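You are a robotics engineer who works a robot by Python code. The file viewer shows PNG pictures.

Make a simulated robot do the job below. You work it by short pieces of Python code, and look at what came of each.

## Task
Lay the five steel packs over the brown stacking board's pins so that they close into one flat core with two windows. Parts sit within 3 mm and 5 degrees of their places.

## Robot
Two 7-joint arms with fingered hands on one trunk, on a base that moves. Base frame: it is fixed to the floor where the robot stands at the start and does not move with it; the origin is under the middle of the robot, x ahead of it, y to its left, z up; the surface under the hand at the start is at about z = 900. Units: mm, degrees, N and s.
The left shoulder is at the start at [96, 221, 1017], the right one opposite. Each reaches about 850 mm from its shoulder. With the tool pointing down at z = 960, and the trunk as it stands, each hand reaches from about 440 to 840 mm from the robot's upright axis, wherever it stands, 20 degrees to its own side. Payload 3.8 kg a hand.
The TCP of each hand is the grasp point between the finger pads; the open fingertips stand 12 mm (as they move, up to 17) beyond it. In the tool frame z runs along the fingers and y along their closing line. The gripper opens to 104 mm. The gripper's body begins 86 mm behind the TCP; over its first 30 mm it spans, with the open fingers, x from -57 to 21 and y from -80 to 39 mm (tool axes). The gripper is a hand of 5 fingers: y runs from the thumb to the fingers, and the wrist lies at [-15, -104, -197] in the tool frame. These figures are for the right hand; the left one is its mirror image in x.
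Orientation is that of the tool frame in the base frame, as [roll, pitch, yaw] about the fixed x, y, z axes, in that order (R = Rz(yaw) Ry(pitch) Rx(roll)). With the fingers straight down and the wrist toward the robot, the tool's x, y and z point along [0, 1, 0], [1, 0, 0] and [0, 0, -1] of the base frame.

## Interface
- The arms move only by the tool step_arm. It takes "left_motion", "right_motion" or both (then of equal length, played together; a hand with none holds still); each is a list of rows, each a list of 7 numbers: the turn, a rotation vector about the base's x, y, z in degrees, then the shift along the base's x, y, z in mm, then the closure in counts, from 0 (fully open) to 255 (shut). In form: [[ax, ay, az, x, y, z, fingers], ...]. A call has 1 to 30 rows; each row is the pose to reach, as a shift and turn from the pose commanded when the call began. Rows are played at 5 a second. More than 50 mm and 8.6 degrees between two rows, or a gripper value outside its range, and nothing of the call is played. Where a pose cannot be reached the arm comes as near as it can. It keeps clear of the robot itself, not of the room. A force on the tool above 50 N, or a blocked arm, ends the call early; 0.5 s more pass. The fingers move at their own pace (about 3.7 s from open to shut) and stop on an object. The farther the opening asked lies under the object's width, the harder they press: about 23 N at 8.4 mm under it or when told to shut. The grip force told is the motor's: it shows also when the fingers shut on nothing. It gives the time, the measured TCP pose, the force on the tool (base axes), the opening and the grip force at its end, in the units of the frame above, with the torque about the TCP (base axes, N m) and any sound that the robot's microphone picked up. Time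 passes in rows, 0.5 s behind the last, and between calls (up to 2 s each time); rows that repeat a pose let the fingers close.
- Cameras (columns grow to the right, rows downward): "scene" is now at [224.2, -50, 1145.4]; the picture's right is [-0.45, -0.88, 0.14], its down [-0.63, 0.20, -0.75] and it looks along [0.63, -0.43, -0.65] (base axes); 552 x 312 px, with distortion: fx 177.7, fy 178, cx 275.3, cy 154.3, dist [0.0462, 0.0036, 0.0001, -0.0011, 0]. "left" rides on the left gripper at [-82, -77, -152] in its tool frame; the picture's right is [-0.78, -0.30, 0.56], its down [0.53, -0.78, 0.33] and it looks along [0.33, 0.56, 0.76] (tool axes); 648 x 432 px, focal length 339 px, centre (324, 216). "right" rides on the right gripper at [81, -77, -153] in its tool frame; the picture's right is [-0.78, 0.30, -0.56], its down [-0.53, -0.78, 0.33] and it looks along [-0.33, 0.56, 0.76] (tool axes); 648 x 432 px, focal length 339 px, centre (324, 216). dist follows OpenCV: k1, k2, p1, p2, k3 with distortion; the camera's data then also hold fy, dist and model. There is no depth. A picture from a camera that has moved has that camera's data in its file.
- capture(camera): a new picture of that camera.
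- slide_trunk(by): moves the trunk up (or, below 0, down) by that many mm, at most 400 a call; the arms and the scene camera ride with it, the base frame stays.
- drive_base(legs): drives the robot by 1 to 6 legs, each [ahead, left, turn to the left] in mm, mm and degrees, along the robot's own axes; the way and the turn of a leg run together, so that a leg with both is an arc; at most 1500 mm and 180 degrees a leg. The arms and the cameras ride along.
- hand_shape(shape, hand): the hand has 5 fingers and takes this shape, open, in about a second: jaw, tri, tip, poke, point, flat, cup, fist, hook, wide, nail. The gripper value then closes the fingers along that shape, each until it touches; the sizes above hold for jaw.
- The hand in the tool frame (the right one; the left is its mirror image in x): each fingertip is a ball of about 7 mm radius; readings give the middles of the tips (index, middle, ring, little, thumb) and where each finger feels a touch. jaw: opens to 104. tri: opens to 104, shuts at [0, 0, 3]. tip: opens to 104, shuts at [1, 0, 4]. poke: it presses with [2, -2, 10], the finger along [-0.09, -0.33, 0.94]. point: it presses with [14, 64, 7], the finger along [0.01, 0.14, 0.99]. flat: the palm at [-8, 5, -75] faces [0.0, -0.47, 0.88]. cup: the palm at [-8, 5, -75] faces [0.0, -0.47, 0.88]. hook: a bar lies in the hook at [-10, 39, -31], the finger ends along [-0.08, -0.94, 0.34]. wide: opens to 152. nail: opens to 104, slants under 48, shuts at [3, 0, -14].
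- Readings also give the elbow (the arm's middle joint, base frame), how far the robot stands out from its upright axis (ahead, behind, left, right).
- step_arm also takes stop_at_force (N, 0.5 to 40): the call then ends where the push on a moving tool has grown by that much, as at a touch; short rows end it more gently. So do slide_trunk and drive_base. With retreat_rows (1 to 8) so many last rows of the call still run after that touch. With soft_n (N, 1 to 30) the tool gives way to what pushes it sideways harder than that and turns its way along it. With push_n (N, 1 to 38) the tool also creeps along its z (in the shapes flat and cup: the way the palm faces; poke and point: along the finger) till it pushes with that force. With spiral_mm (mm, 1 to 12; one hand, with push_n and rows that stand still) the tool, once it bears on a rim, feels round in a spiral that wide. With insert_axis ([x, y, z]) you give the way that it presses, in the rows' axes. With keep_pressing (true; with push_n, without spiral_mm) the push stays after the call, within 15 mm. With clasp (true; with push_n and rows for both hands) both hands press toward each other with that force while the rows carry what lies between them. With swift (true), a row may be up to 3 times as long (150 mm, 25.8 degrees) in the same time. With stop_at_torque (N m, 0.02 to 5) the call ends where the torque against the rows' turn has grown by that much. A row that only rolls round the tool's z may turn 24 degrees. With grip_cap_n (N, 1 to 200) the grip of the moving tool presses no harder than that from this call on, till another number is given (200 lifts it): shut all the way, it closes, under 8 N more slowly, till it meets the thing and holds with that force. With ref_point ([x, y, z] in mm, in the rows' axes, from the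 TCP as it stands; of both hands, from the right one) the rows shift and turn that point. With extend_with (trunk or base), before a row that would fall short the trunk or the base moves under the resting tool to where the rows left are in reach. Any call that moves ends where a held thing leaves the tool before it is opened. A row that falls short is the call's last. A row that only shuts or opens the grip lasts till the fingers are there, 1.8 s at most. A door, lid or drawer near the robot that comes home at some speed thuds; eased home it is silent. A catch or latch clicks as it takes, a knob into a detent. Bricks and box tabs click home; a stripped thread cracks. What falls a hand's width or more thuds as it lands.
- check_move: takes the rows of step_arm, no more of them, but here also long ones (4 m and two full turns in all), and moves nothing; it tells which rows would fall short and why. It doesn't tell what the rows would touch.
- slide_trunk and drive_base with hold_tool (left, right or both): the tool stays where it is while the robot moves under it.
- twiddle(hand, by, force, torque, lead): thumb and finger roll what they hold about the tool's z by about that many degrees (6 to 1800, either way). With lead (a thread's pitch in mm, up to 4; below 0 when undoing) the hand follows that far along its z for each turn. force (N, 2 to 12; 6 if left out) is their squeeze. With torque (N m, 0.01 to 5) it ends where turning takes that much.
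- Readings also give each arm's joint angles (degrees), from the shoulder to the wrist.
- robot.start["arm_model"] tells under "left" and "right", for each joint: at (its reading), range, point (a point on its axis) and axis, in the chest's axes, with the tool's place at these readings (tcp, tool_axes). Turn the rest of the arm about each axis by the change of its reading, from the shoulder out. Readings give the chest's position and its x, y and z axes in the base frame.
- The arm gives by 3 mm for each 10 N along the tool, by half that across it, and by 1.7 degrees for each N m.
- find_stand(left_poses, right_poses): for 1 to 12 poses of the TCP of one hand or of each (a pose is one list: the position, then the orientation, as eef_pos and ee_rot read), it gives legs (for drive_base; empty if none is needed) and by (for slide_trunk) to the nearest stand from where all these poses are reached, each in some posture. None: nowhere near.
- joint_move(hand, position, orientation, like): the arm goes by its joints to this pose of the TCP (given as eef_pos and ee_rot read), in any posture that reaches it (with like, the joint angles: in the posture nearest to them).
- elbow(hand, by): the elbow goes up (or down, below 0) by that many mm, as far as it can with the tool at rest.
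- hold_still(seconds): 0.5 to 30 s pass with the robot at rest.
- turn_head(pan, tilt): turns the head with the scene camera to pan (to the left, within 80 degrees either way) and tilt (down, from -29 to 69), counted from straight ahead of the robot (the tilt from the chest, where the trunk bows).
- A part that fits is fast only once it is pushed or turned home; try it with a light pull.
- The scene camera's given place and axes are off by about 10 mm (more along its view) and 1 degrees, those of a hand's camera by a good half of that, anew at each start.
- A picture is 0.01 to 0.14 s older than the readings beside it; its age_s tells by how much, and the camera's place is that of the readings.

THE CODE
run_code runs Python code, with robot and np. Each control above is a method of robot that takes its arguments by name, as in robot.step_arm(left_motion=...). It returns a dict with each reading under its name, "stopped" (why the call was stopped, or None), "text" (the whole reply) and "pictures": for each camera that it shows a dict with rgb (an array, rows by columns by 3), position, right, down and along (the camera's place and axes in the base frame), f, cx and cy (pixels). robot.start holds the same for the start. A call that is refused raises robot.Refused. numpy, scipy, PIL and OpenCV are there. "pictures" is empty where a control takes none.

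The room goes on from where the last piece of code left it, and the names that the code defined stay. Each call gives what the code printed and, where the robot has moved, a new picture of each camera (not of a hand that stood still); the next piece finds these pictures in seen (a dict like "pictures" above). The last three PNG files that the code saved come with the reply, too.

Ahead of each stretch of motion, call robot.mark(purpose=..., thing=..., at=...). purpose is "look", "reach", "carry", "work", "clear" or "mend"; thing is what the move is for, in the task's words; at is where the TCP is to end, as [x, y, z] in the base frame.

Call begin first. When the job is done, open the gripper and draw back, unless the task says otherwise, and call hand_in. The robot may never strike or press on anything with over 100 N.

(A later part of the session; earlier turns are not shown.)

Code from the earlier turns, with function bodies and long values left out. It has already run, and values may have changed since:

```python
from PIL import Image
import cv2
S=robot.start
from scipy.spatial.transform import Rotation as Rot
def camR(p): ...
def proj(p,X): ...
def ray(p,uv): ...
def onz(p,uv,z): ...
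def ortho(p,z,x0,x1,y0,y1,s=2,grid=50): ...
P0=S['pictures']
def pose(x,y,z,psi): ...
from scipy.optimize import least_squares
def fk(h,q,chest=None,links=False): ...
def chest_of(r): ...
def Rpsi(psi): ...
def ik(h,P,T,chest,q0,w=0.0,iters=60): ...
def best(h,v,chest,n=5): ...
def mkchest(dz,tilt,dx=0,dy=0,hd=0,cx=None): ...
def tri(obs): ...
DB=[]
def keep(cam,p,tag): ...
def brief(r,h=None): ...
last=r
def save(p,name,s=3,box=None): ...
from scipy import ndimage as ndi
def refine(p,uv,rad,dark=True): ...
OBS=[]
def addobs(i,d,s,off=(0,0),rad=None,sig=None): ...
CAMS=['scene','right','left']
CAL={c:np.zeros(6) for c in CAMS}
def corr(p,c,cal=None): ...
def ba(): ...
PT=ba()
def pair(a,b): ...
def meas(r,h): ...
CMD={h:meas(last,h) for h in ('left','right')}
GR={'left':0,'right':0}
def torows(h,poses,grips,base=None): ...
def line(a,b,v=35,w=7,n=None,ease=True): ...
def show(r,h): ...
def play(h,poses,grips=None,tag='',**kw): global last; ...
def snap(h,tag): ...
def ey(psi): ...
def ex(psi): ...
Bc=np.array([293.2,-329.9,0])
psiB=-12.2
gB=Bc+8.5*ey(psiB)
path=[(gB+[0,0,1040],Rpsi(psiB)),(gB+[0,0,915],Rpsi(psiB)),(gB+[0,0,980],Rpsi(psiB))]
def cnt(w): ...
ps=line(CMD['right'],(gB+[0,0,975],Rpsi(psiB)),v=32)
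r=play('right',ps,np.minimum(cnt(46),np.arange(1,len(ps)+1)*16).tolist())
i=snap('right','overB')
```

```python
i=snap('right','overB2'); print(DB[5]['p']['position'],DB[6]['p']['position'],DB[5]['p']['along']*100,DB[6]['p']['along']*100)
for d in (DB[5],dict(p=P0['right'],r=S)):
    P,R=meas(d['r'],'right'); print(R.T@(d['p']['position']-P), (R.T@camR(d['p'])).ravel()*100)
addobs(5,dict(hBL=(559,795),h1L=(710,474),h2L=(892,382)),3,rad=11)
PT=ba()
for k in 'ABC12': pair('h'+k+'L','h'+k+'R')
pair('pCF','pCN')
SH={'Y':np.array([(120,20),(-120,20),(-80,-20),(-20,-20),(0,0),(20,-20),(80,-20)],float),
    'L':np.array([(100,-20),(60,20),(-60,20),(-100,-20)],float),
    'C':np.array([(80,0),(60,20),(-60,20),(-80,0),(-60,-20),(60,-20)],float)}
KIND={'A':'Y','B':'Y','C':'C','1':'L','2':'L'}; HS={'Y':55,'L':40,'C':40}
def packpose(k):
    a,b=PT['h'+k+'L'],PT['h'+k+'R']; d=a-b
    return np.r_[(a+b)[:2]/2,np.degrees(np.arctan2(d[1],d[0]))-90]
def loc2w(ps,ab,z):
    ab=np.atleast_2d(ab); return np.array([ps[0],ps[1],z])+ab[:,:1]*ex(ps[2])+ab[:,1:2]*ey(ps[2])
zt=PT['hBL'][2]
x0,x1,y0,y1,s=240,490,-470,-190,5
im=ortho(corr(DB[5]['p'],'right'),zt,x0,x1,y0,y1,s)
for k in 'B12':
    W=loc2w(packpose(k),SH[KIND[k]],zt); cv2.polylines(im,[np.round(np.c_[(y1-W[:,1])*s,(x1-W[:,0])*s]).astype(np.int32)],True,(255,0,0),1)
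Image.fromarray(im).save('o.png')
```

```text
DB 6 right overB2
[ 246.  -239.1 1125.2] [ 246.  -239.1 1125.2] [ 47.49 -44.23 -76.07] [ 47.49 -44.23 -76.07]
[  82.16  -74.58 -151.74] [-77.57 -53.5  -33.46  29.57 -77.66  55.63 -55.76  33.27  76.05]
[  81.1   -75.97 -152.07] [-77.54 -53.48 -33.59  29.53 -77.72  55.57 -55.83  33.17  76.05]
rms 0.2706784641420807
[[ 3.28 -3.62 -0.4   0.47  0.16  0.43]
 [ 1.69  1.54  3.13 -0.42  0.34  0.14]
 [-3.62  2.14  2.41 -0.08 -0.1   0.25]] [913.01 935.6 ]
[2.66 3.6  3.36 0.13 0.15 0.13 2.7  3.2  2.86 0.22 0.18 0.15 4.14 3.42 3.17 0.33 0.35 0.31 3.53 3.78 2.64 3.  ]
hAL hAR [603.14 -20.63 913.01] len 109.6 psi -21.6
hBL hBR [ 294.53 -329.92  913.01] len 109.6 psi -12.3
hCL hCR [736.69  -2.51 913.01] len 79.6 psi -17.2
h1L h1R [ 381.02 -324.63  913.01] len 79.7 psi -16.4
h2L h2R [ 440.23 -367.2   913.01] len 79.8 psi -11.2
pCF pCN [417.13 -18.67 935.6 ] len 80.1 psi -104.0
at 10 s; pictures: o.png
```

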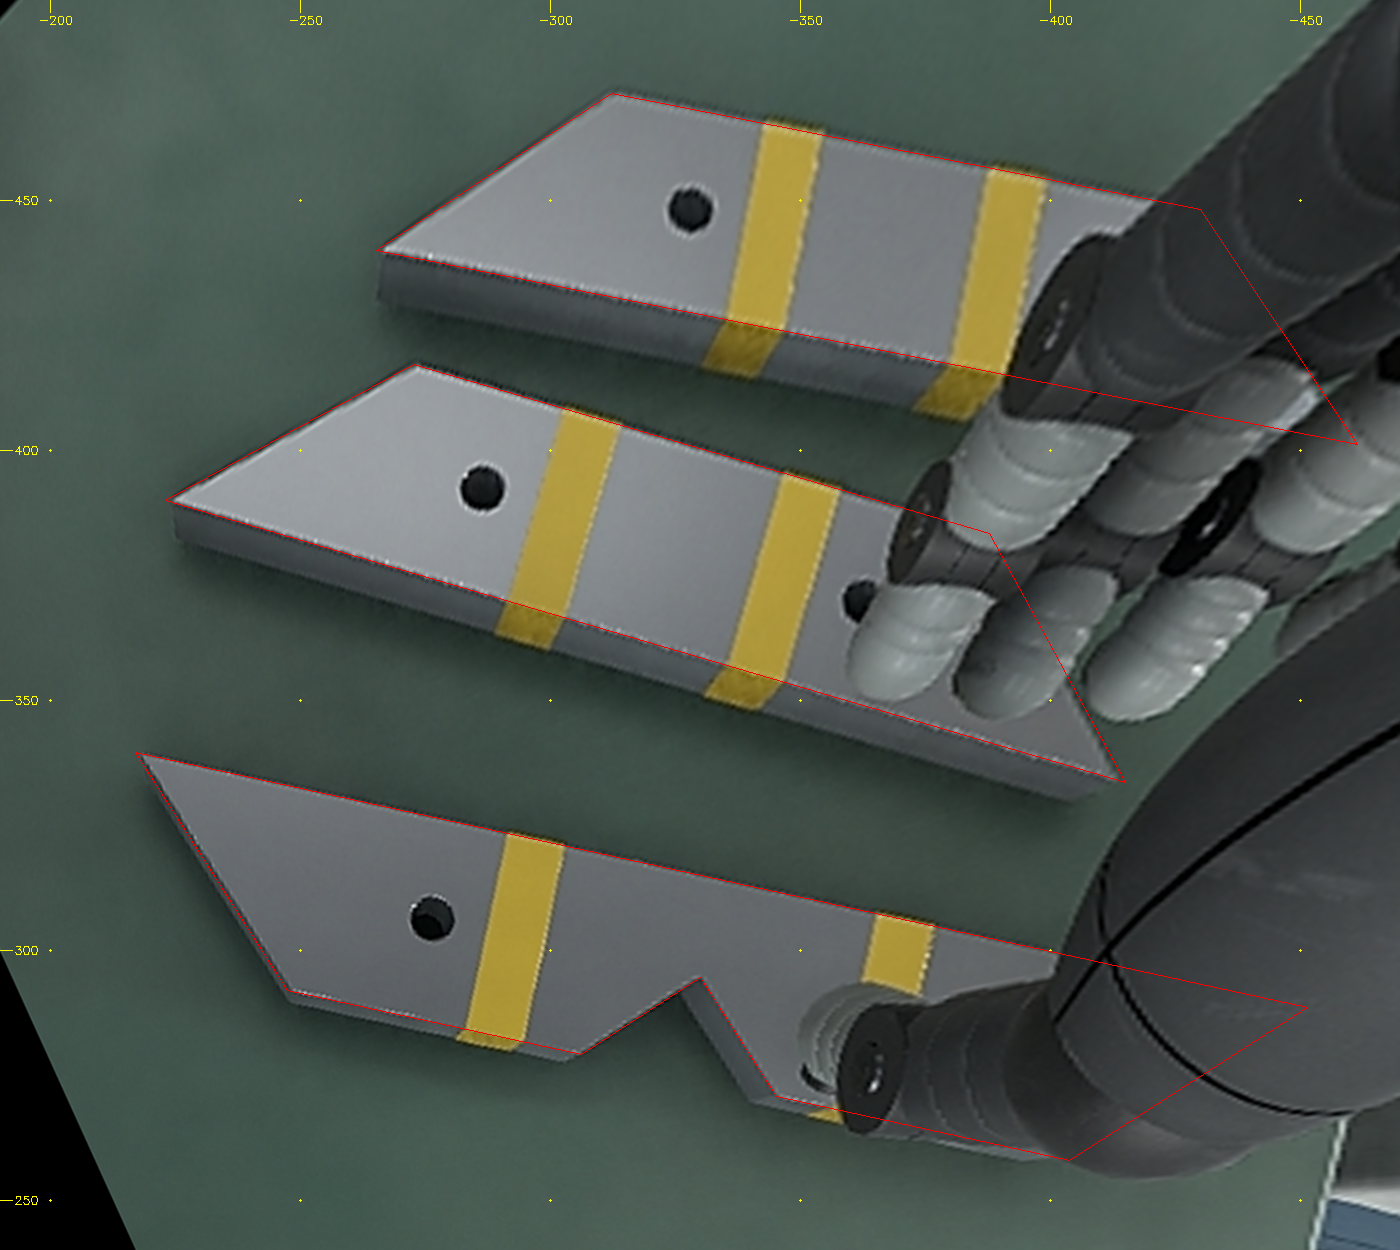

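```python
P,R=meas(DB[5]['r'],'right')
MOUNT={'right':(np.array([81.3,-76.5,-152.6]),Rot.from_matrix(R.T@camR(DB[5]['p'])).as_matrix())}
P,R=meas(S,'left'); print(R.T@(P0['left']['position']-P))
MOUNT['left']=(np.array([-82.2,-76.6,-152.4]),Rot.from_matrix(R.T@camR(P0['left'])).as_matrix())
def toolcam(h,p):
    q=dict(p); q['position']=MOUNT[h][0]; q['right'],q['down'],q['along']=MOUNT[h][1].T
    return corr(q,h)
def up(p,s,box):
    im=Image.fromarray(p['rgb']).crop(box); return np.array(im.resize((int(im.width*s),int(im.height*s)),Image.BICUBIC))
def U(uv,s,box): return np.round(((np.asarray(uv)-box[:2])+.5)*s-.5).astype(np.int32)
def tipsview(h,p,tips,box,s,name):
    q=toolcam(h,p); im=up(p,s,box)
    for t in tips:
        d=np.linalg.norm(np.array(t)-q['position']); c=U(proj(q,t),s,box)
        cv2.circle(im,tuple(map(int,c)),int(7/d*q['f']*s),(255,0,0),1)
    Image.fromarray(im).save(name)
tipsview('right',DB[5]['p'],DB[5]['r']['right_fingertips'],(260,180,440,380),6,'t1.png')
tipsview('right',P0['right'],S['right_fingertips'],(240,160,440,432),5,'t2.png')
tipsview('left',P0['left'],S['left_fingertips'],(220,160,420,432),5,'t3.png')
```

```text
[ -83.1   -75.36 -153.46]
at 10 s; pictures: t1.png, t2.png, t3.png
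```

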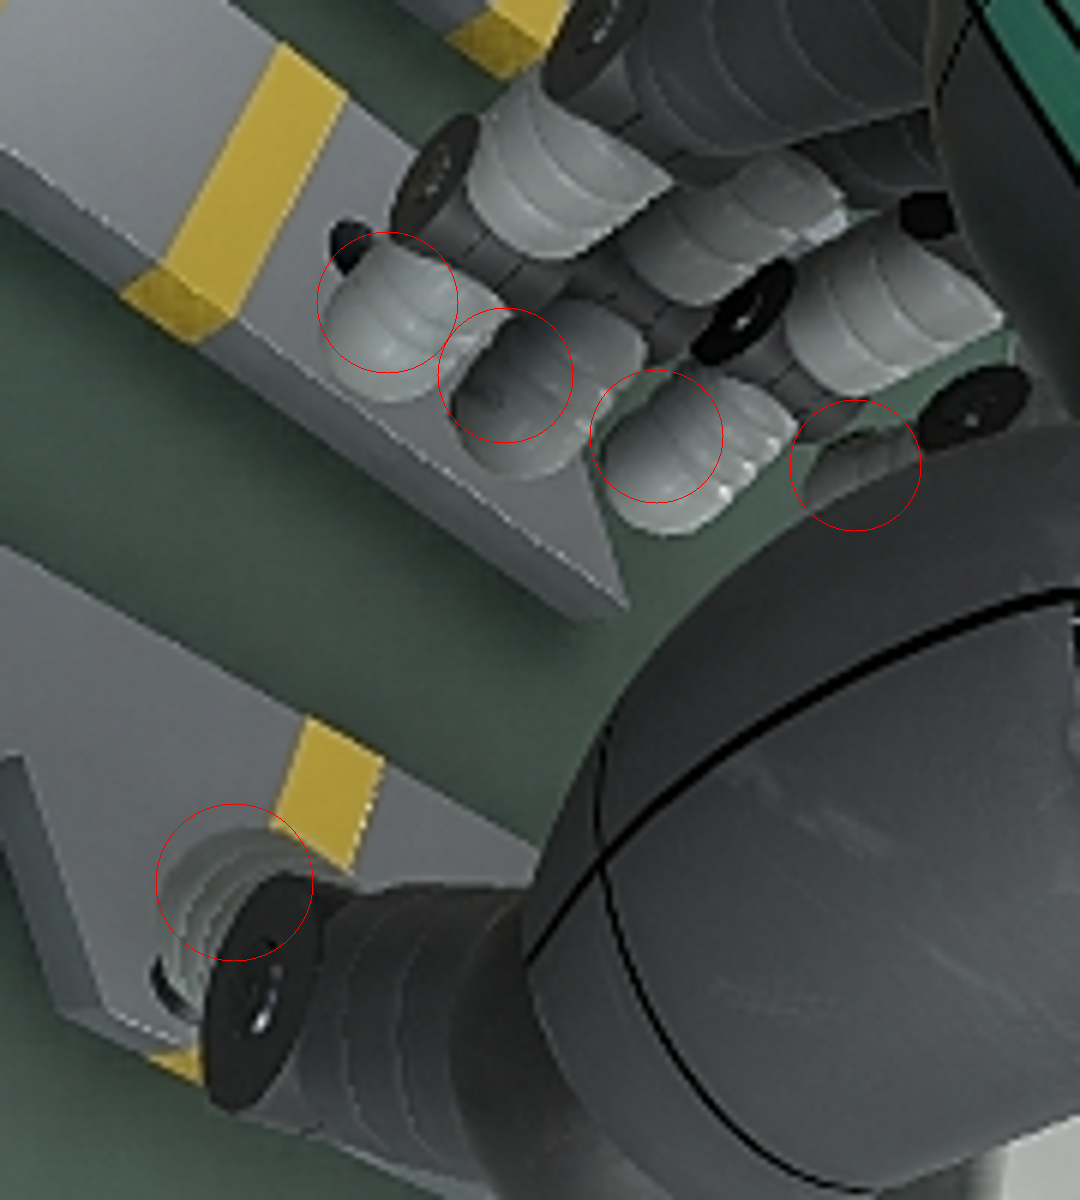

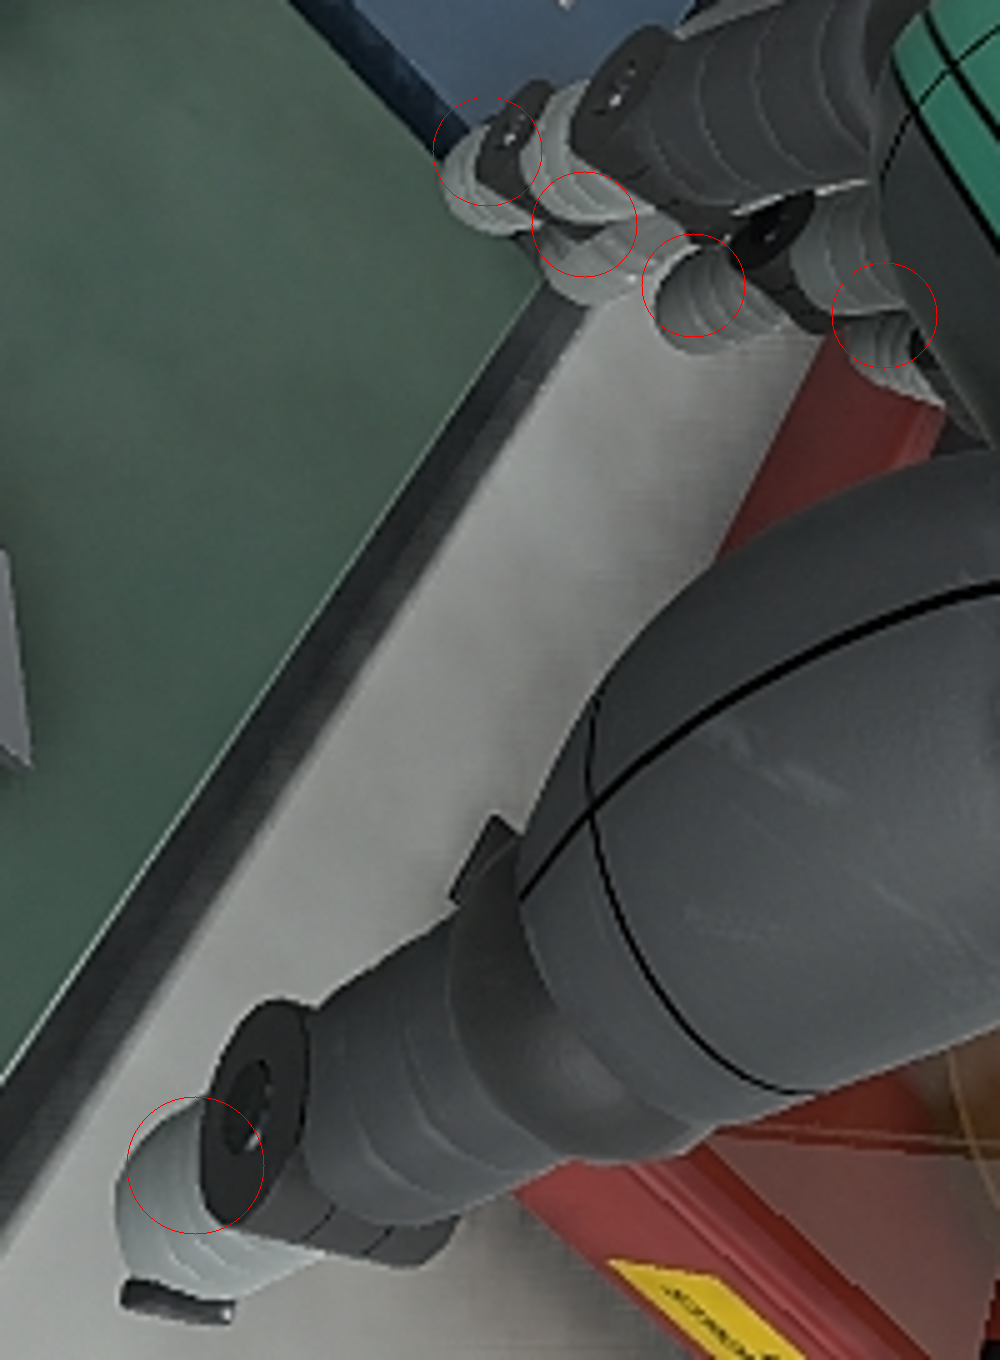

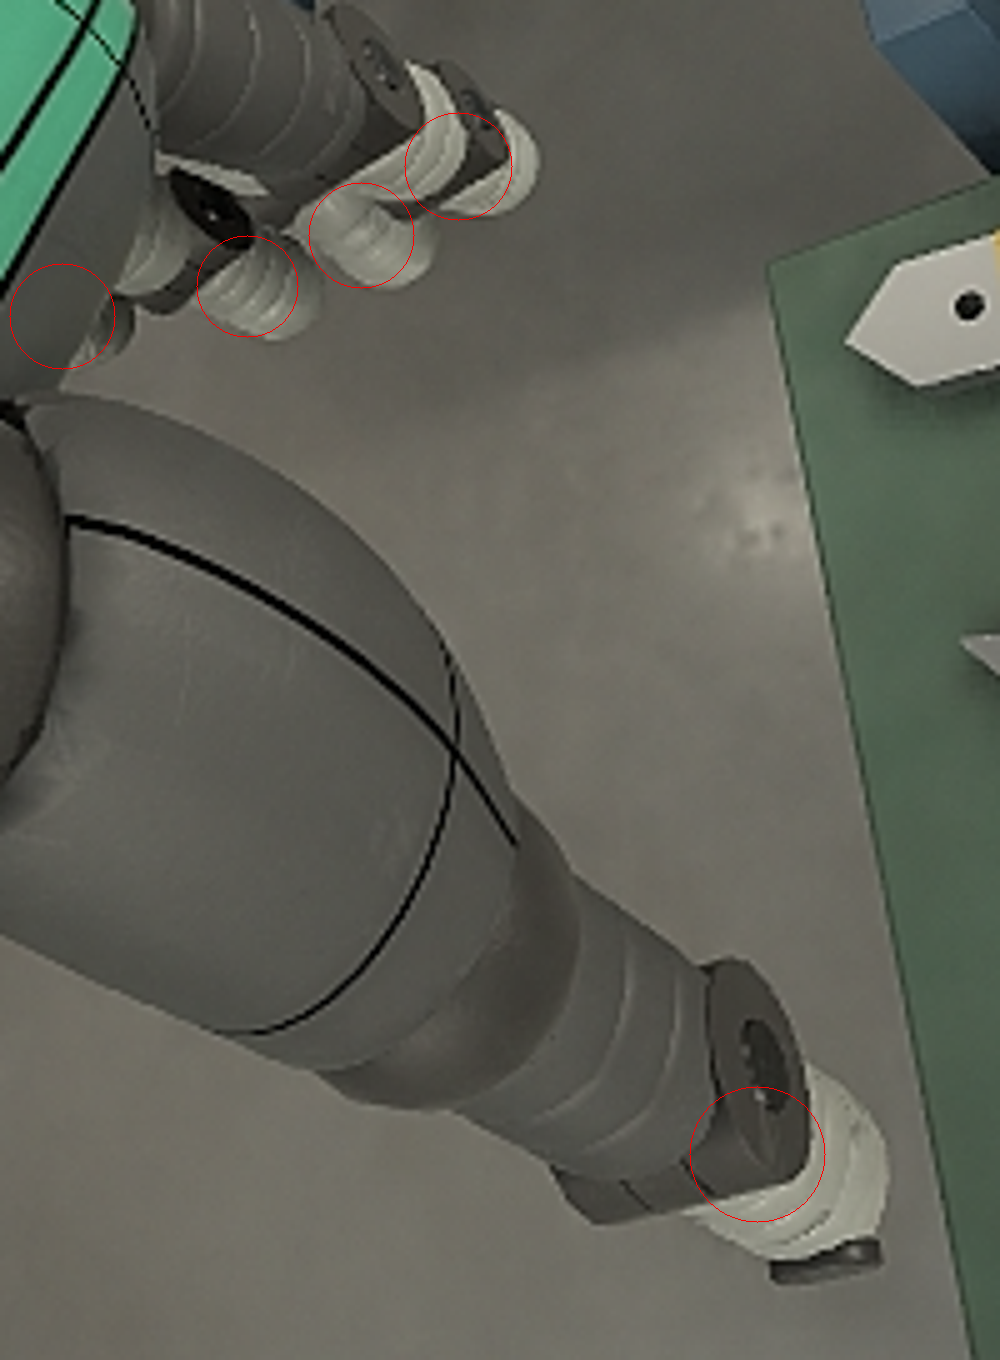

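```python
TIPS=[]
def addtips(h,tips,uvs,s,off):
    for t,uv in zip(tips,uvs): TIPS.append((h,np.array(t,float),(np.array(uv)+.5)/s-.5+off))
addtips('right',DB[5]['r']['right_fingertips'],[(392,333),(520,410),(668,468)],6,(260,180))
addtips('right',S['right_fingertips'],[(493,180),(592,253),(705,302)],5,(240,160))
addtips('left',S['left_fingertips'],[(486,163),(385,238),(271,290)],5,(220,160))
PINS=dict(FL=(55,80),FR=(-55,80),NL=(55,-80),NR=(-55,-80),LF=(100,40),LN=(100,-40),CF=(0,40),CN=(0,-40),RF=(-100,40),RN=(-100,-40))
W={k:packpose(k) for k in 'ABC12'}; W['board']=np.array([417,-18.6,-14.]); Z={'h':912.,'p':935.}
DP={}
def wpt(n,W,Z):
    if n[0]=='h': return loc2w(W[n[1]],(HS[KIND[n[1]]]*(1 if n[2]=='L' else -1),0),Z['h'])[0]
    if n[0]=='c': return loc2w(W[n[1]],SH[KIND[n[1]]][int(n[2])],Z['h'])[0]
    return loc2w(W['board'],PINS[n[1:]],Z['p'])[0]
def cam(i,cal=None,dp=None):
    d=DB[i]; v=(CAL[d['cam']] if cal is None else cal[d['cam']])+((DP if dp is None else dp).get(i,np.zeros(6)))
    return corr(d['p'],d['cam'],v)
def ba2():
    global W,Z,DP
    ks=list(W); ids=sorted({o[0] for o in OBS})
    def un(x):
        cal={c:x[6*i:6*i+6] for i,c in enumerate(CAMS)}; z={'h':x[18],'p':x[19]}
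        w={k:x[20+3*i:23+3*i] for i,k in enumerate(ks)}; o=20+3*len(ks)
        return cal,z,w,{j:x[o+6*i:o+6*i+6] for i,j in enumerate(ids)}
    def res(x):
        cal,z,w,dp=un(x); out=[]; ps={i:cam(i,cal,dp) for i in ids}
        for i,n,uv,sg in OBS: out+=list((proj(ps[i],wpt(n,w,z))-uv)/sg)
        tc={}
        for h in MOUNT:
            q=dict(P0[h]); q['position']=MOUNT[h][0]; q['right'],q['down'],q['along']=MOUNT[h][1].T; tc[h]=corr(q,h,cal[h])
        for h,t,uv in TIPS: out+=list((proj(tc[h],t)-uv)/2.0)
        out+=list(cal['scene']/[7,7,12,.7,.7,.7])+list(cal['right']/[4,4,6,.4,.4,.4])+list(cal['left']/[4,4,6,.4,.4,.4])
        for i in ids: out+=list(dp[i]/[.8,.8,.8,.1,.1,.1])
        out.append((z['h']-ZPRIOR[0])/ZPRIOR[1])
        return np.array(out)
    x0=np.r_[np.concatenate([CAL[c] for c in CAMS]),Z['h'],Z['p'],np.concatenate([W[k] for k in ks]),np.concatenate([DP.get(i,np.zeros(6)) for i in ids])]
    s=least_squares(res,x0,loss='soft_l1',max_nfev=15); sd=np.sqrt(np.diag(np.linalg.inv(s.jac.T@s.jac)))
    cal,Z,W,DP=un(s.x); CAL.update(cal)
    print('rms',np.sqrt(np.mean(s.fun**2))); print(s.x[:18].reshape(3,6)); print('sd',sd[:20]); print(Z)
    for i,k in enumerate(ks): print(k,W[k],sd[20+3*i:23+3*i])
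    for i,n,uv,sg in OBS:
        e=proj(cam(i),wpt(n,W,Z))-uv
        if np.abs(e).max()>0.8: print('outlier',i,n,e)
ZPRIOR=(912,10)
ba2(); print(DP)
```

```text
rms 0.28516867275604774
[[ 0.84 -3.89  0.05  0.53  0.11  0.3 ]
 [ 0.5  -1.44  3.43 -0.36  0.38 -0.04]
 [-6.73  1.73  3.06 -0.13 -0.13  0.13]]
sd [1.79 1.72 2.27 0.15 0.16 0.17 1.1  1.01 2.37 0.23 0.24 0.19 1.64 1.52 2.44 0.33 0.33 0.25 1.85 1.95]
{'h': np.float64(912.3939798460486), 'p': np.float64(935.4175436095819)}
A [605.19 -17.99 -21.43] [1.73 1.44 0.32]
B [ 297.08 -328.6   -12.1 ] [1.46 1.35 0.26]
C [739.26   0.48 -17.04] [2.02 1.62 0.51]
1 [ 383.75 -323.06  -16.18] [1.48 1.27 0.34]
2 [ 443.24 -365.58  -11.02] [1.56 1.28 0.39]
board [418.63 -16.49 -13.84] [1.62 1.33 0.22]
{0: array([-0.14, -0.1 ,  0.01,  0.  , -0.02,  0.01]), 1: array([ 0.22, -0.21, -0.  ,  0.01,  0.02, -0.01]), 2: array([-0.04,  0.08,  0.04, -0.01, -0.  ,  0.01]), 4: array([ 0.15,  0.05, -0.01,  0.01,  0.02, -0.01]), 5: array([-0.13,  0.28,  0.02, -0.03, -0.  ,  0.01])}
at 10 s; pictures: none, as the robot has not moved
```

```python
def est(h,i):
    P,R=meas(DB[i]['r'],h); p=DB[i]['p']
    Rc=Rot.from_matrix(camR(p)@MOUNT[h][1].T).as_matrix()
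    return (P+p['position']-Rc@MOUNT[h][0])/2,Rc
CMD['right']=(est('right',5)[0],CMD['right'][1]); print(CMD['right'][0])
gB=loc2w(W['B'],(0,8.2),0)[0]; RB=Rpsi(W['B'][2])
robot.mark(purpose='reach',thing='steel pack (near yoke)',at=[float(gB[0]),float(gB[1]),912])
ps=[(gB+[0,0,z],RB) for z in (950,930,919,917,915.5,914,913,912,911,910)]
r=play('right',ps,stop_at_force=3); print(r['text'])
i=snap('right','atB'); save(DB[i]['p'],'r.png'); print(est('right',i)[0])
```

```text
[ 302.93 -334.48  972.88]
right t 13.5 pos [ 302.6 -328.5  912.6] rot [179.9, -0.2, 77.8] F [0.7, 0.0, -0.5] M [0.0, -0.02, 0.02] w 45.5 gf 0.1 stopped None
clock: 13.5
left_eef_pos: [595.0, 43.7, 1209.9]
left_ee_rot: [180.0, 0.1, 89.9]
left_contact_force: [-0.2, 0.7, 0.7]
left_ft_torque: [0.01, -0.01, 0.0]
left_gripper_width: 103.8
left_grip_force: 0.1
left_shape: jaw
left_fingertips: [[-5.8, 57.8, 3.2], [11.0, 58.4, 3.7], [27.9, 59.8, -0.1], [42.8, 57.1, -19.5], [0.2, -58.7, 2.1]]
left_joint angles: [72.2, 19.7, -60.0, 81.9, 39.6, -86.7, 49.6]
left_elbow: [283.8, 295.1, 1305.1]
right_eef_pos: [302.6, -328.5, 912.6]
right_ee_rot: [179.9, -0.2, 77.8]
right_contact_force: [0.7, 0.0, -0.5]
right_ft_torque: [0.0, -0.02, 0.02]
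right_gripper_width: 45.5
right_grip_force: 0.1
right_shape: jaw
right_fingertips: [[5.7, 30.4, 4.1], [-10.9, 30.4, 4.3], [-27.0, 30.7, 0.1], [-42.7, 32.8, -12.4], [-0.3, -29.5, 3.4]]
right_joint angles: [-35.7, 14.0, 12.9, 124.6, 11.6, -54.4, 12.1]
right_elbow: [-132.0, -298.1, 1133.3]
right joints allow a turn about the tool's z of: [30.0, -220.0]
trunk travel left (down, up): [-448.0, 8.0]
robot x, y, heading: [-2.3, -2.1, -0.2]
stands out: [671.0, 327.0, 373.0, 394.0]
chest position: [-29.1, 0.8, 1378.8]
chest axes: [[1.0, 0.0, -0.0005], [0.0, 1.0, 0.0], [0.0005, 0.0, 1.0]]
head pan, tilt: [-15.0, 55.0]
DB 7 right atB
[ 303.17 -328.47  911.83]
at 14 s; pictures: scene, right, r.png
```

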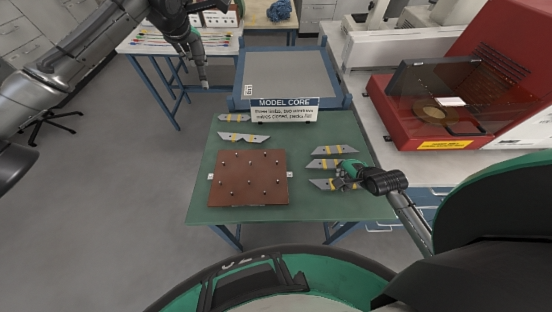

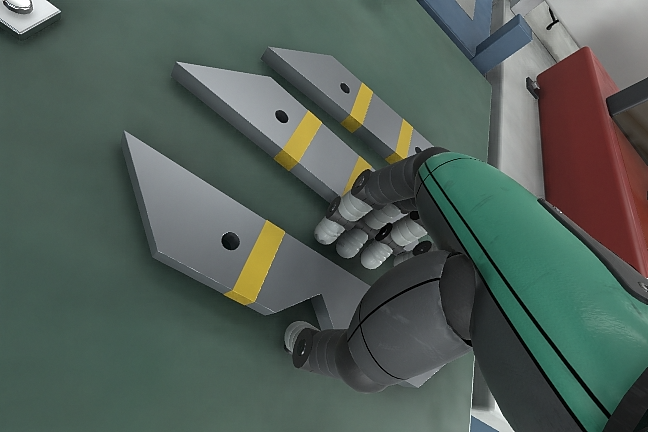

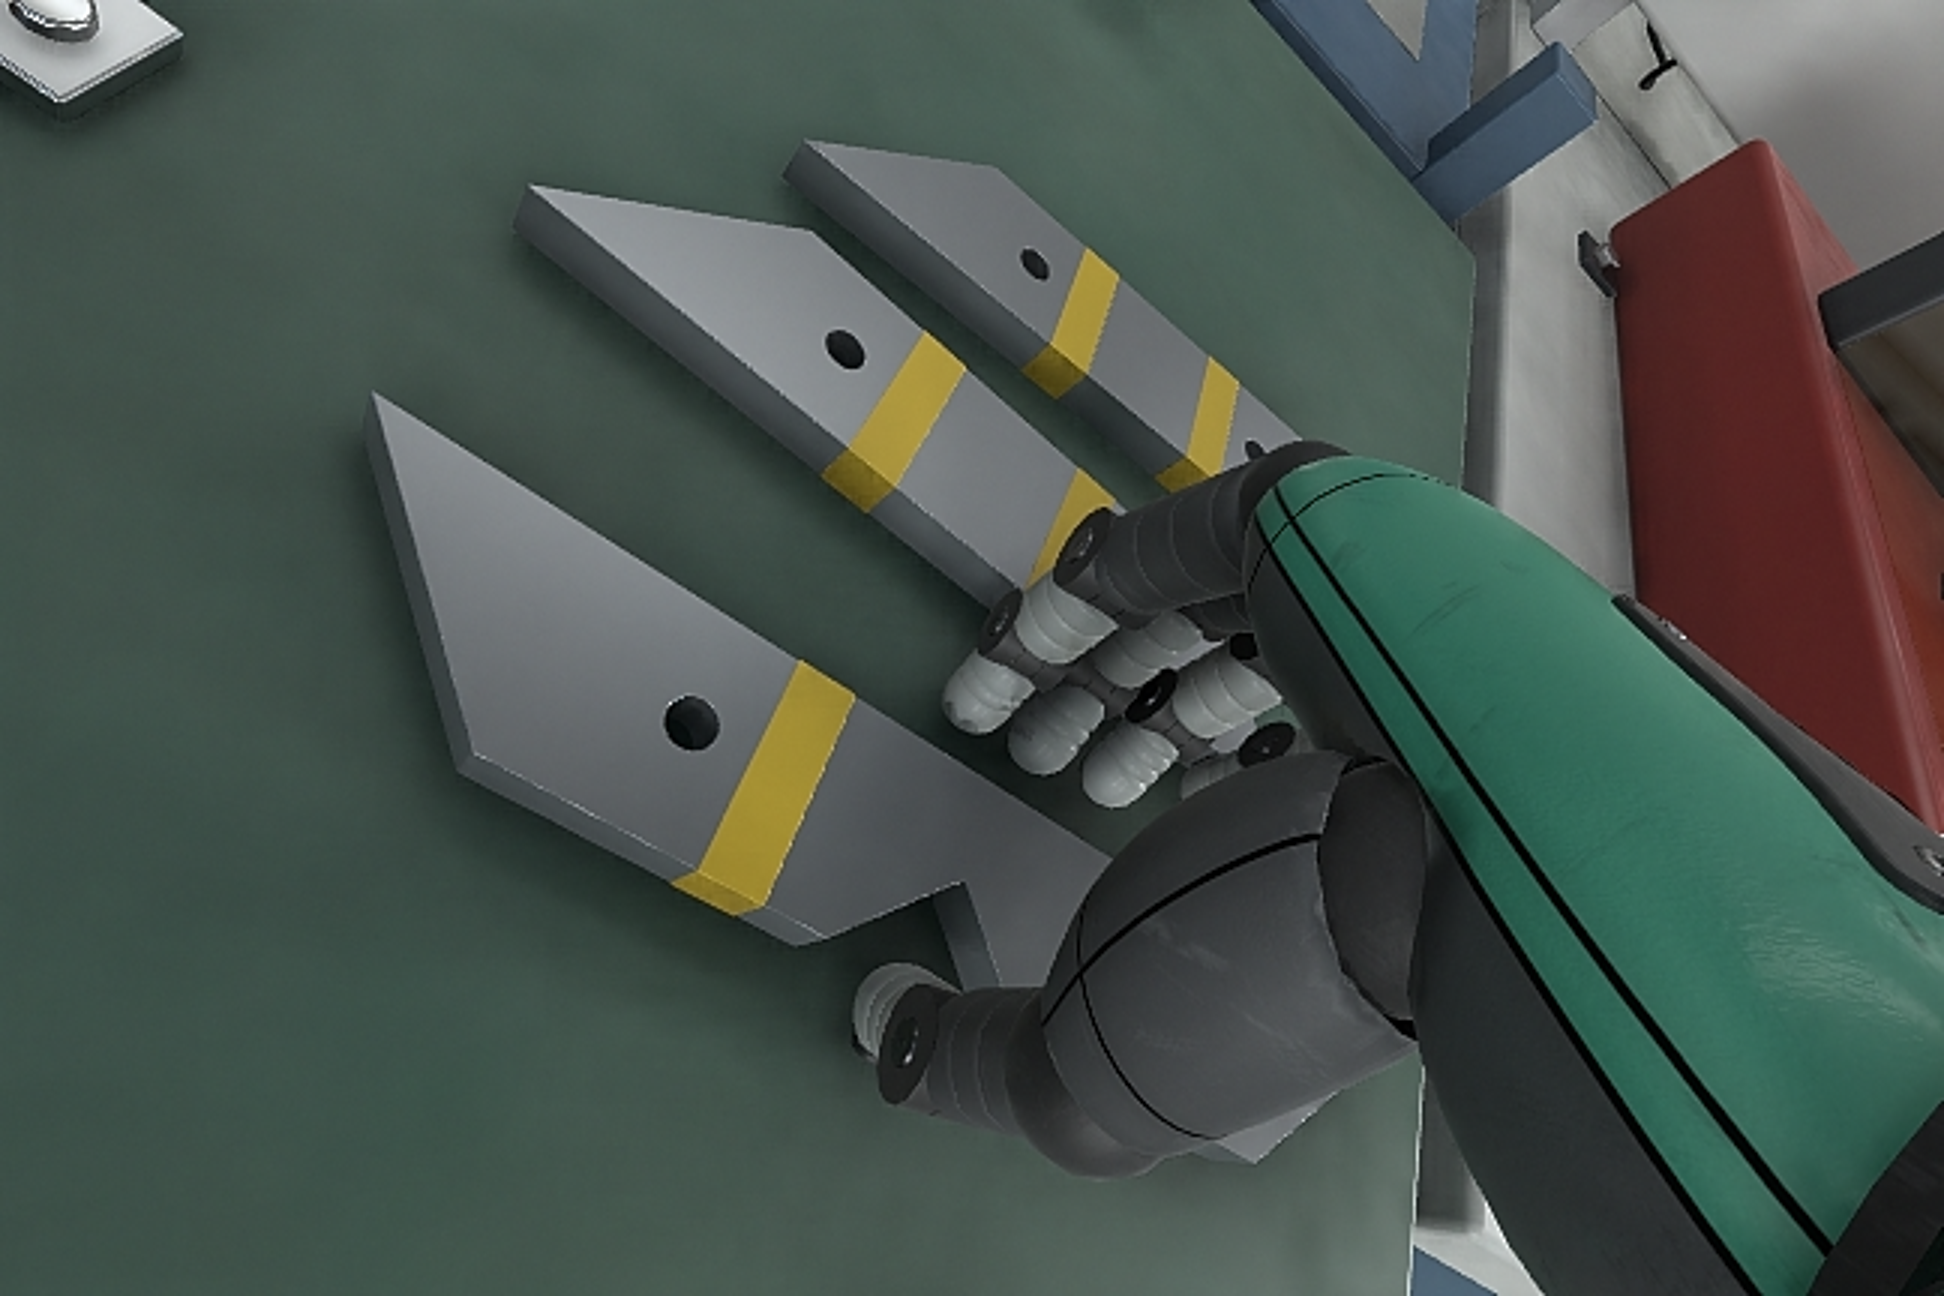

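```python
addobs(7,dict(hBL=(692,722),h1L=(845,349),h2L=(1035,264)),3,rad=13)
addobs(7,dict(cB0=(373,391),cB6=(473,753),cB5=(829,938),cB4=(964,881),c10=(528,184),c11=(813,230),c20=(805,139),c21=(998,167)),3,sig=0.7)
addobs(5,dict(cB0=(305,543),cB6=(379,824),cB5=(672,963),cB4=(791,917),cB3=(829,1045),c10=(438,360),c11=(688,374),c13=(1094,843),c20=(683,294),c21=(860,298)),3,sig=0.7)
ba2()
q=cam(7)
for top,bot in (((529,185),(513,228)),((806,139),(783,176)),((964,881),(927,897)),((829,938),(797,947))):
    T=onz(q,(np.array(top)+.5)/3-.5,Z['h'])[0]; b=(np.array(bot)+.5)/3-.5
    ts=np.arange(5,20,.1); e=[np.linalg.norm(proj(q,T-[0,0,t])-b) for t in ts]; print('thick',ts[np.argmin(e)],min(e))
print(loc2w(W['B'],(0,8.2),0))
```

```text
rms 0.5213601783339901
[[-0.14 -3.17  0.64  0.54  0.18  0.31]
 [ 0.76 -2.03  3.08 -0.52  0.31 -0.06]
 [-6.95  1.78  4.15 -0.11 -0.09  0.11]]
sd [1.74 1.65 2.22 0.15 0.16 0.17 0.97 0.92 2.29 0.2  0.2  0.18 1.6  1.5  2.4  0.33 0.32 0.24 1.76 1.88]
{'h': np.float64(910.9387661391925), 'p': np.float64(934.1608558106286)}
A [605.9  -17.88 -21.42] [1.61 1.42 0.32]
B [ 297.02 -328.78  -12.11] [1.32 1.33 0.25]
C [740.13   0.56 -17.03] [1.91 1.61 0.51]
1 [ 384.22 -323.24  -16.34] [1.35 1.25 0.3 ]
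2 [ 443.83 -366.    -11.21] [1.44 1.25 0.35]
board [419.06 -16.15 -13.9 ] [1.51 1.3  0.22]
outlier 7 cB0 [-1.06 -0.14]
outlier 7 c10 [-0.91 -0.28]
outlier 7 c11 [-0.87  0.13]
outlier 7 c20 [-1.1  -0.24]
outlier 7 c21 [-1.13 -0.16]
outlier 5 cB5 [-1.54  0.29]
outlier 5 cB4 [-0.87 -0.32]
outlier 5 cB3 [ 0.2  -0.91]
outlier 5 c11 [-1.33 -0.15]
outlier 5 c20 [-0.86 -0.42]
thick 11.799999999999976 0.4905710736084947
thick 11.799999999999976 0.10296534403240992
thick 12.999999999999972 1.8204004558896543
thick 12.099999999999975 0.3538832515350027
[[ 305.04 -330.5     0.  ]]
at 14 s; pictures: none, as the robot has not moved
```

```python
CMD['right']=(np.array([303.4,-328.0,912.0]),CMD['right'][1])
gB=loc2w(W['B'],(0,8.2),0)[0]
r=play('right',[(gB+[0,0,z],RB) for z in (911.3,910.6,909.9,909.2)],stop_at_force=2.5); print([l for l in r['text'].split('\n') if 'touch' in l or 'right_fingertips' in l])
```

```text
right t 14.5 pos [ 303.1 -329.1  912.5] rot [179.9, -0.2, 77.8] F [0.1, 0.0, 1.7] M [0.03, 0.02, -0.03] w 45.4 gf 0.1 stopped stopped in row 2 (right hand): the force on the tool changed by as much as was asked; the commanded pose now lies on the row's line, as far along as the tool got
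['right_fingertips: [[5.7, 30.4, 4.1], [-10.9, 30.4, 4.3], [-27.0, 30.7, 0.1], [-42.7, 32.8, -12.4], [-0.2, -30.6, 3.1]]', 'right_touch: [[9.7, 31.8, 12.1], -, -, -, [3.7, -35.4, 11.4]]']
at 15 s; pictures: scene
```

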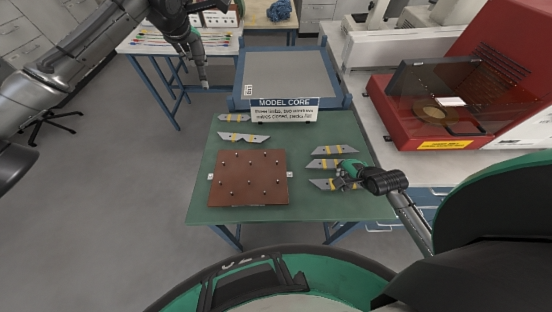

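```python
def fing(r,h): print([l for l in r['text'].split('\n') if l.startswith(h+'_touch') or l.startswith(h+'_fingertips') or 'sound' in l or 'hear' in l])
ZPRIOR=(912,0.6)
CMD['right']=(np.array([303.9,-329.5,911.7]),RB)
r=play('right',[(gB+[0,0,912.4],RB)]*7,[170,190,210,230,255,255,255]); fing(r,'right')
i=snap('right','gripB'); save(DB[i]['p'],'r.png'); print(est('right',i)[0])
```

```text
right t 16.6 pos [ 304.2 -332.2  912.8] rot [179.9, -0.2, 77.9] F [-0.3, 0.0, 0.2] M [-0.02, 0.0, 0.13] w 18.0 gf 22.5 stopped None
['right_fingertips: [[5.9, 15.3, 3.6], [-10.6, 16.4, 3.2], [-27.9, 16.2, 0.3], [-43.0, 13.9, -11.4], [1.4, -15.6, 2.4]]', 'right_touch: [[5.8, 10.8, 3.7], [-10.3, 11.3, 3.1], [-27.7, 10.5, 0.4], -, [0.9, -11.6, 1.6]]']
DB 8 right gripB
[ 305.2  -331.52  912.76]
at 17 s; pictures: scene, right, r.png
```

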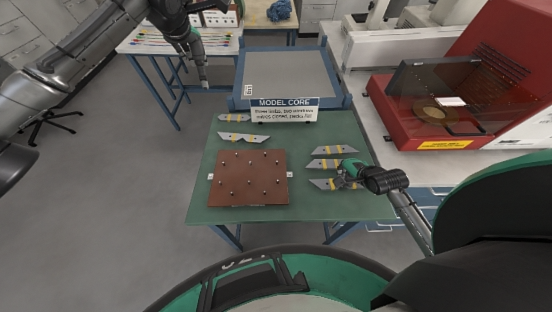

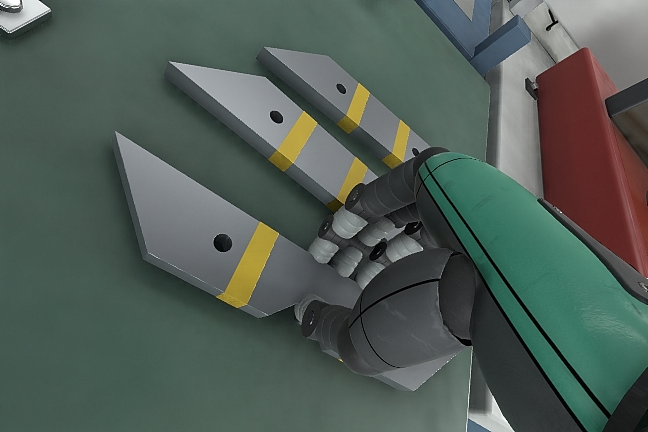

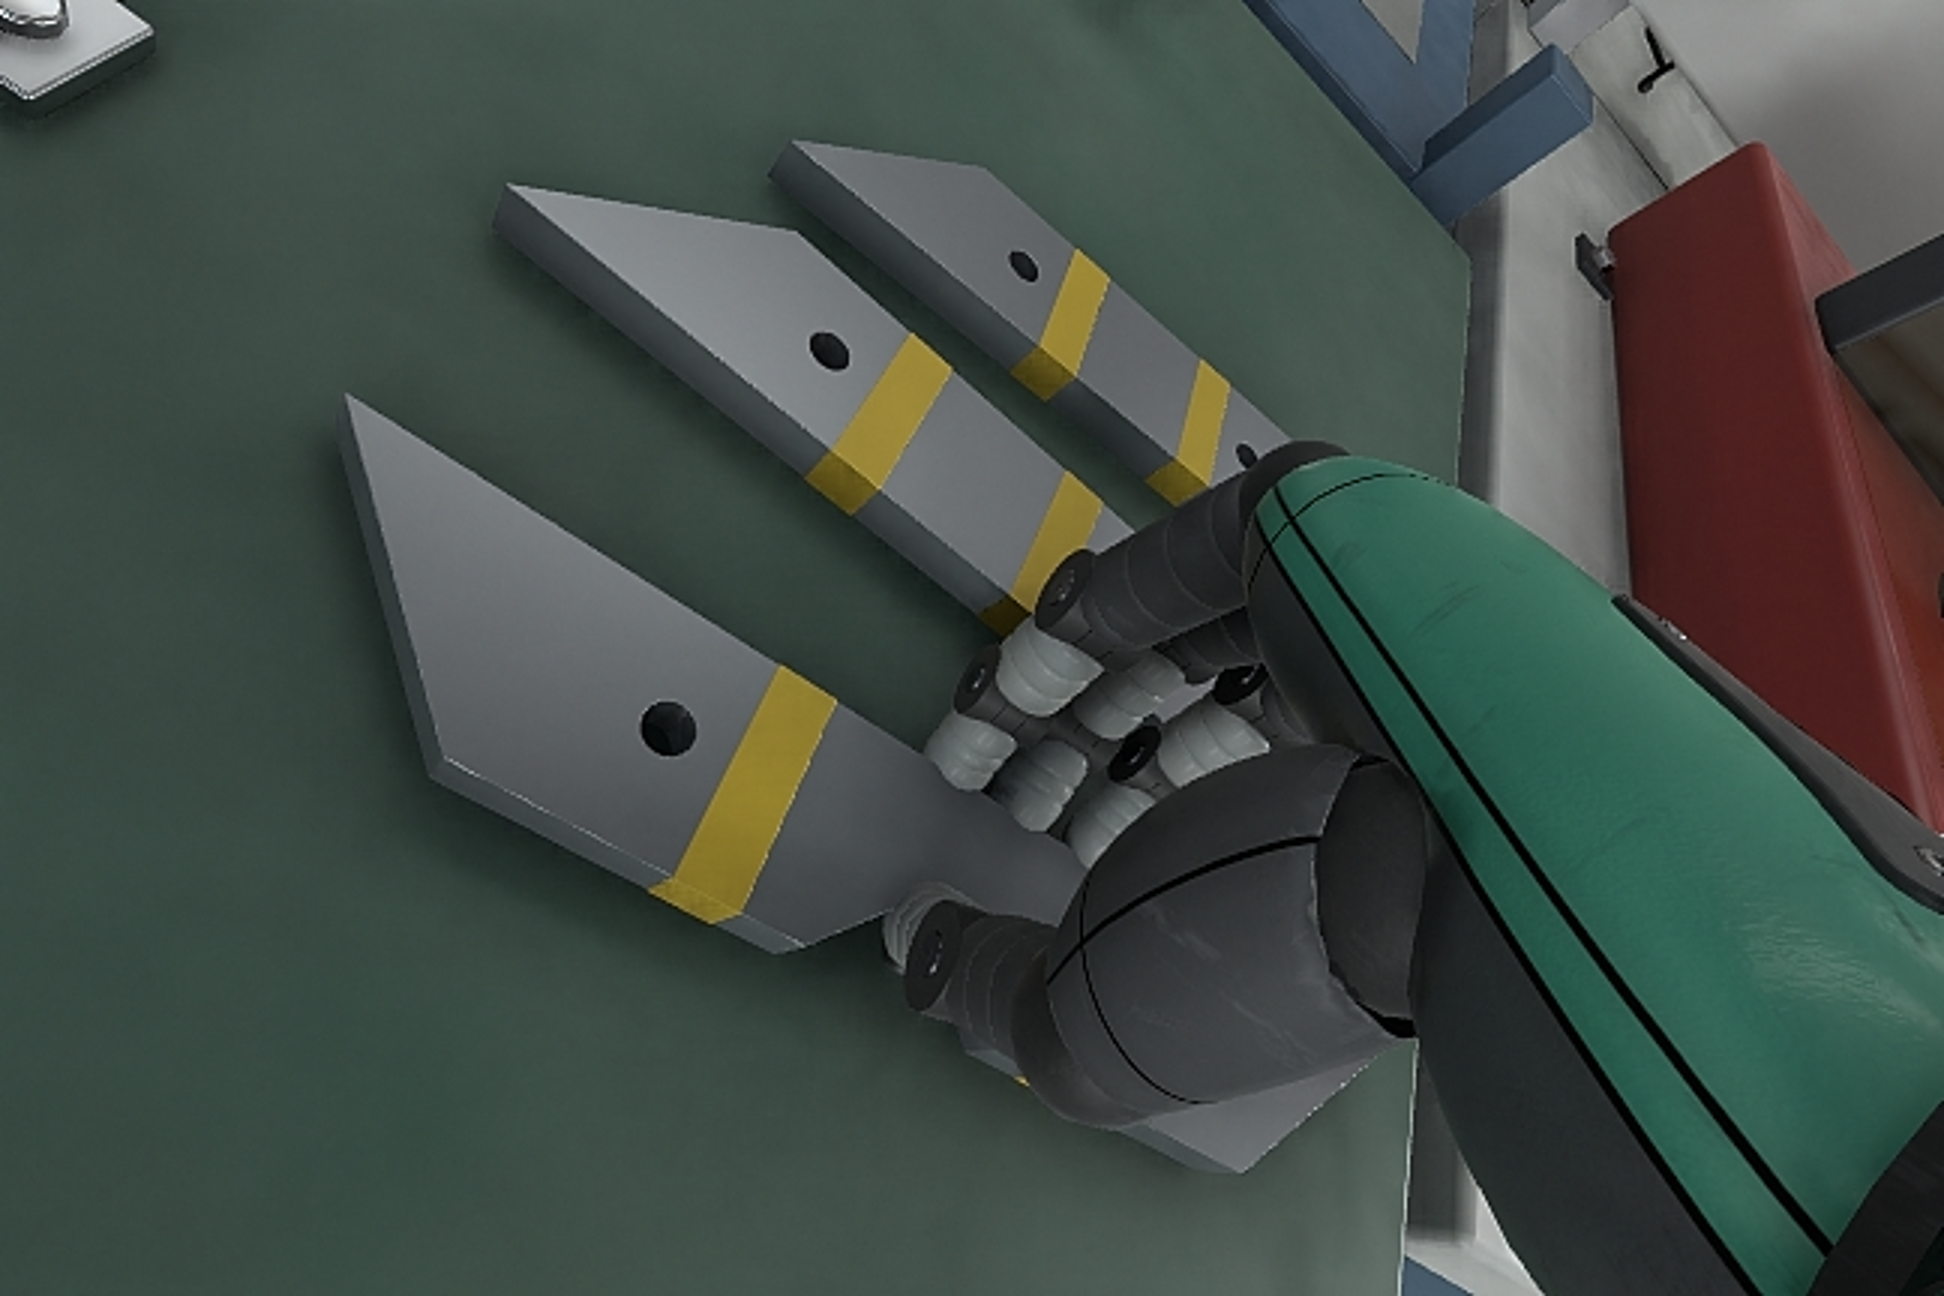

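```python
tB=loc2w(W['board'],(0,-88.2),0)[0]
robot.mark(purpose='carry',thing='steel pack (near yoke)',at=[float(tB[0]),float(tB[1]),925])
r=play('right',[(gB+[0,0,z],RB) for z in (915,920,926,932)]); fing(r,'right')
i=snap('right','liftB'); save(DB[i]['p'],'r.png'); print(est('right',i)[0])
```

```text
right t 17.7 pos [ 305.4 -330.9  931. ] rot [179.8, -0.2, 77.8] F [-0.8, -0.6, -6.6] M [0.0, 0.0, -0.01] w 17.5 gf 23.2 stopped None
['right_fingertips: [[5.1, 15.8, 4.0], [-10.6, 16.4, 3.2], [-28.6, 14.4, -0.9], [-43.0, 13.9, -11.4], [2.1, -15.0, 3.4]]', 'right_touch: [[5.9, 11.7, 4.3], [-10.6, 10.8, 3.4], [-27.5, 10.2, 0.7], -, [1.6, -12.0, 2.3]]']
DB 9 right liftB
[ 305.63 -331.58  930.95]
at 18 s; pictures: scene, right, r.png
```

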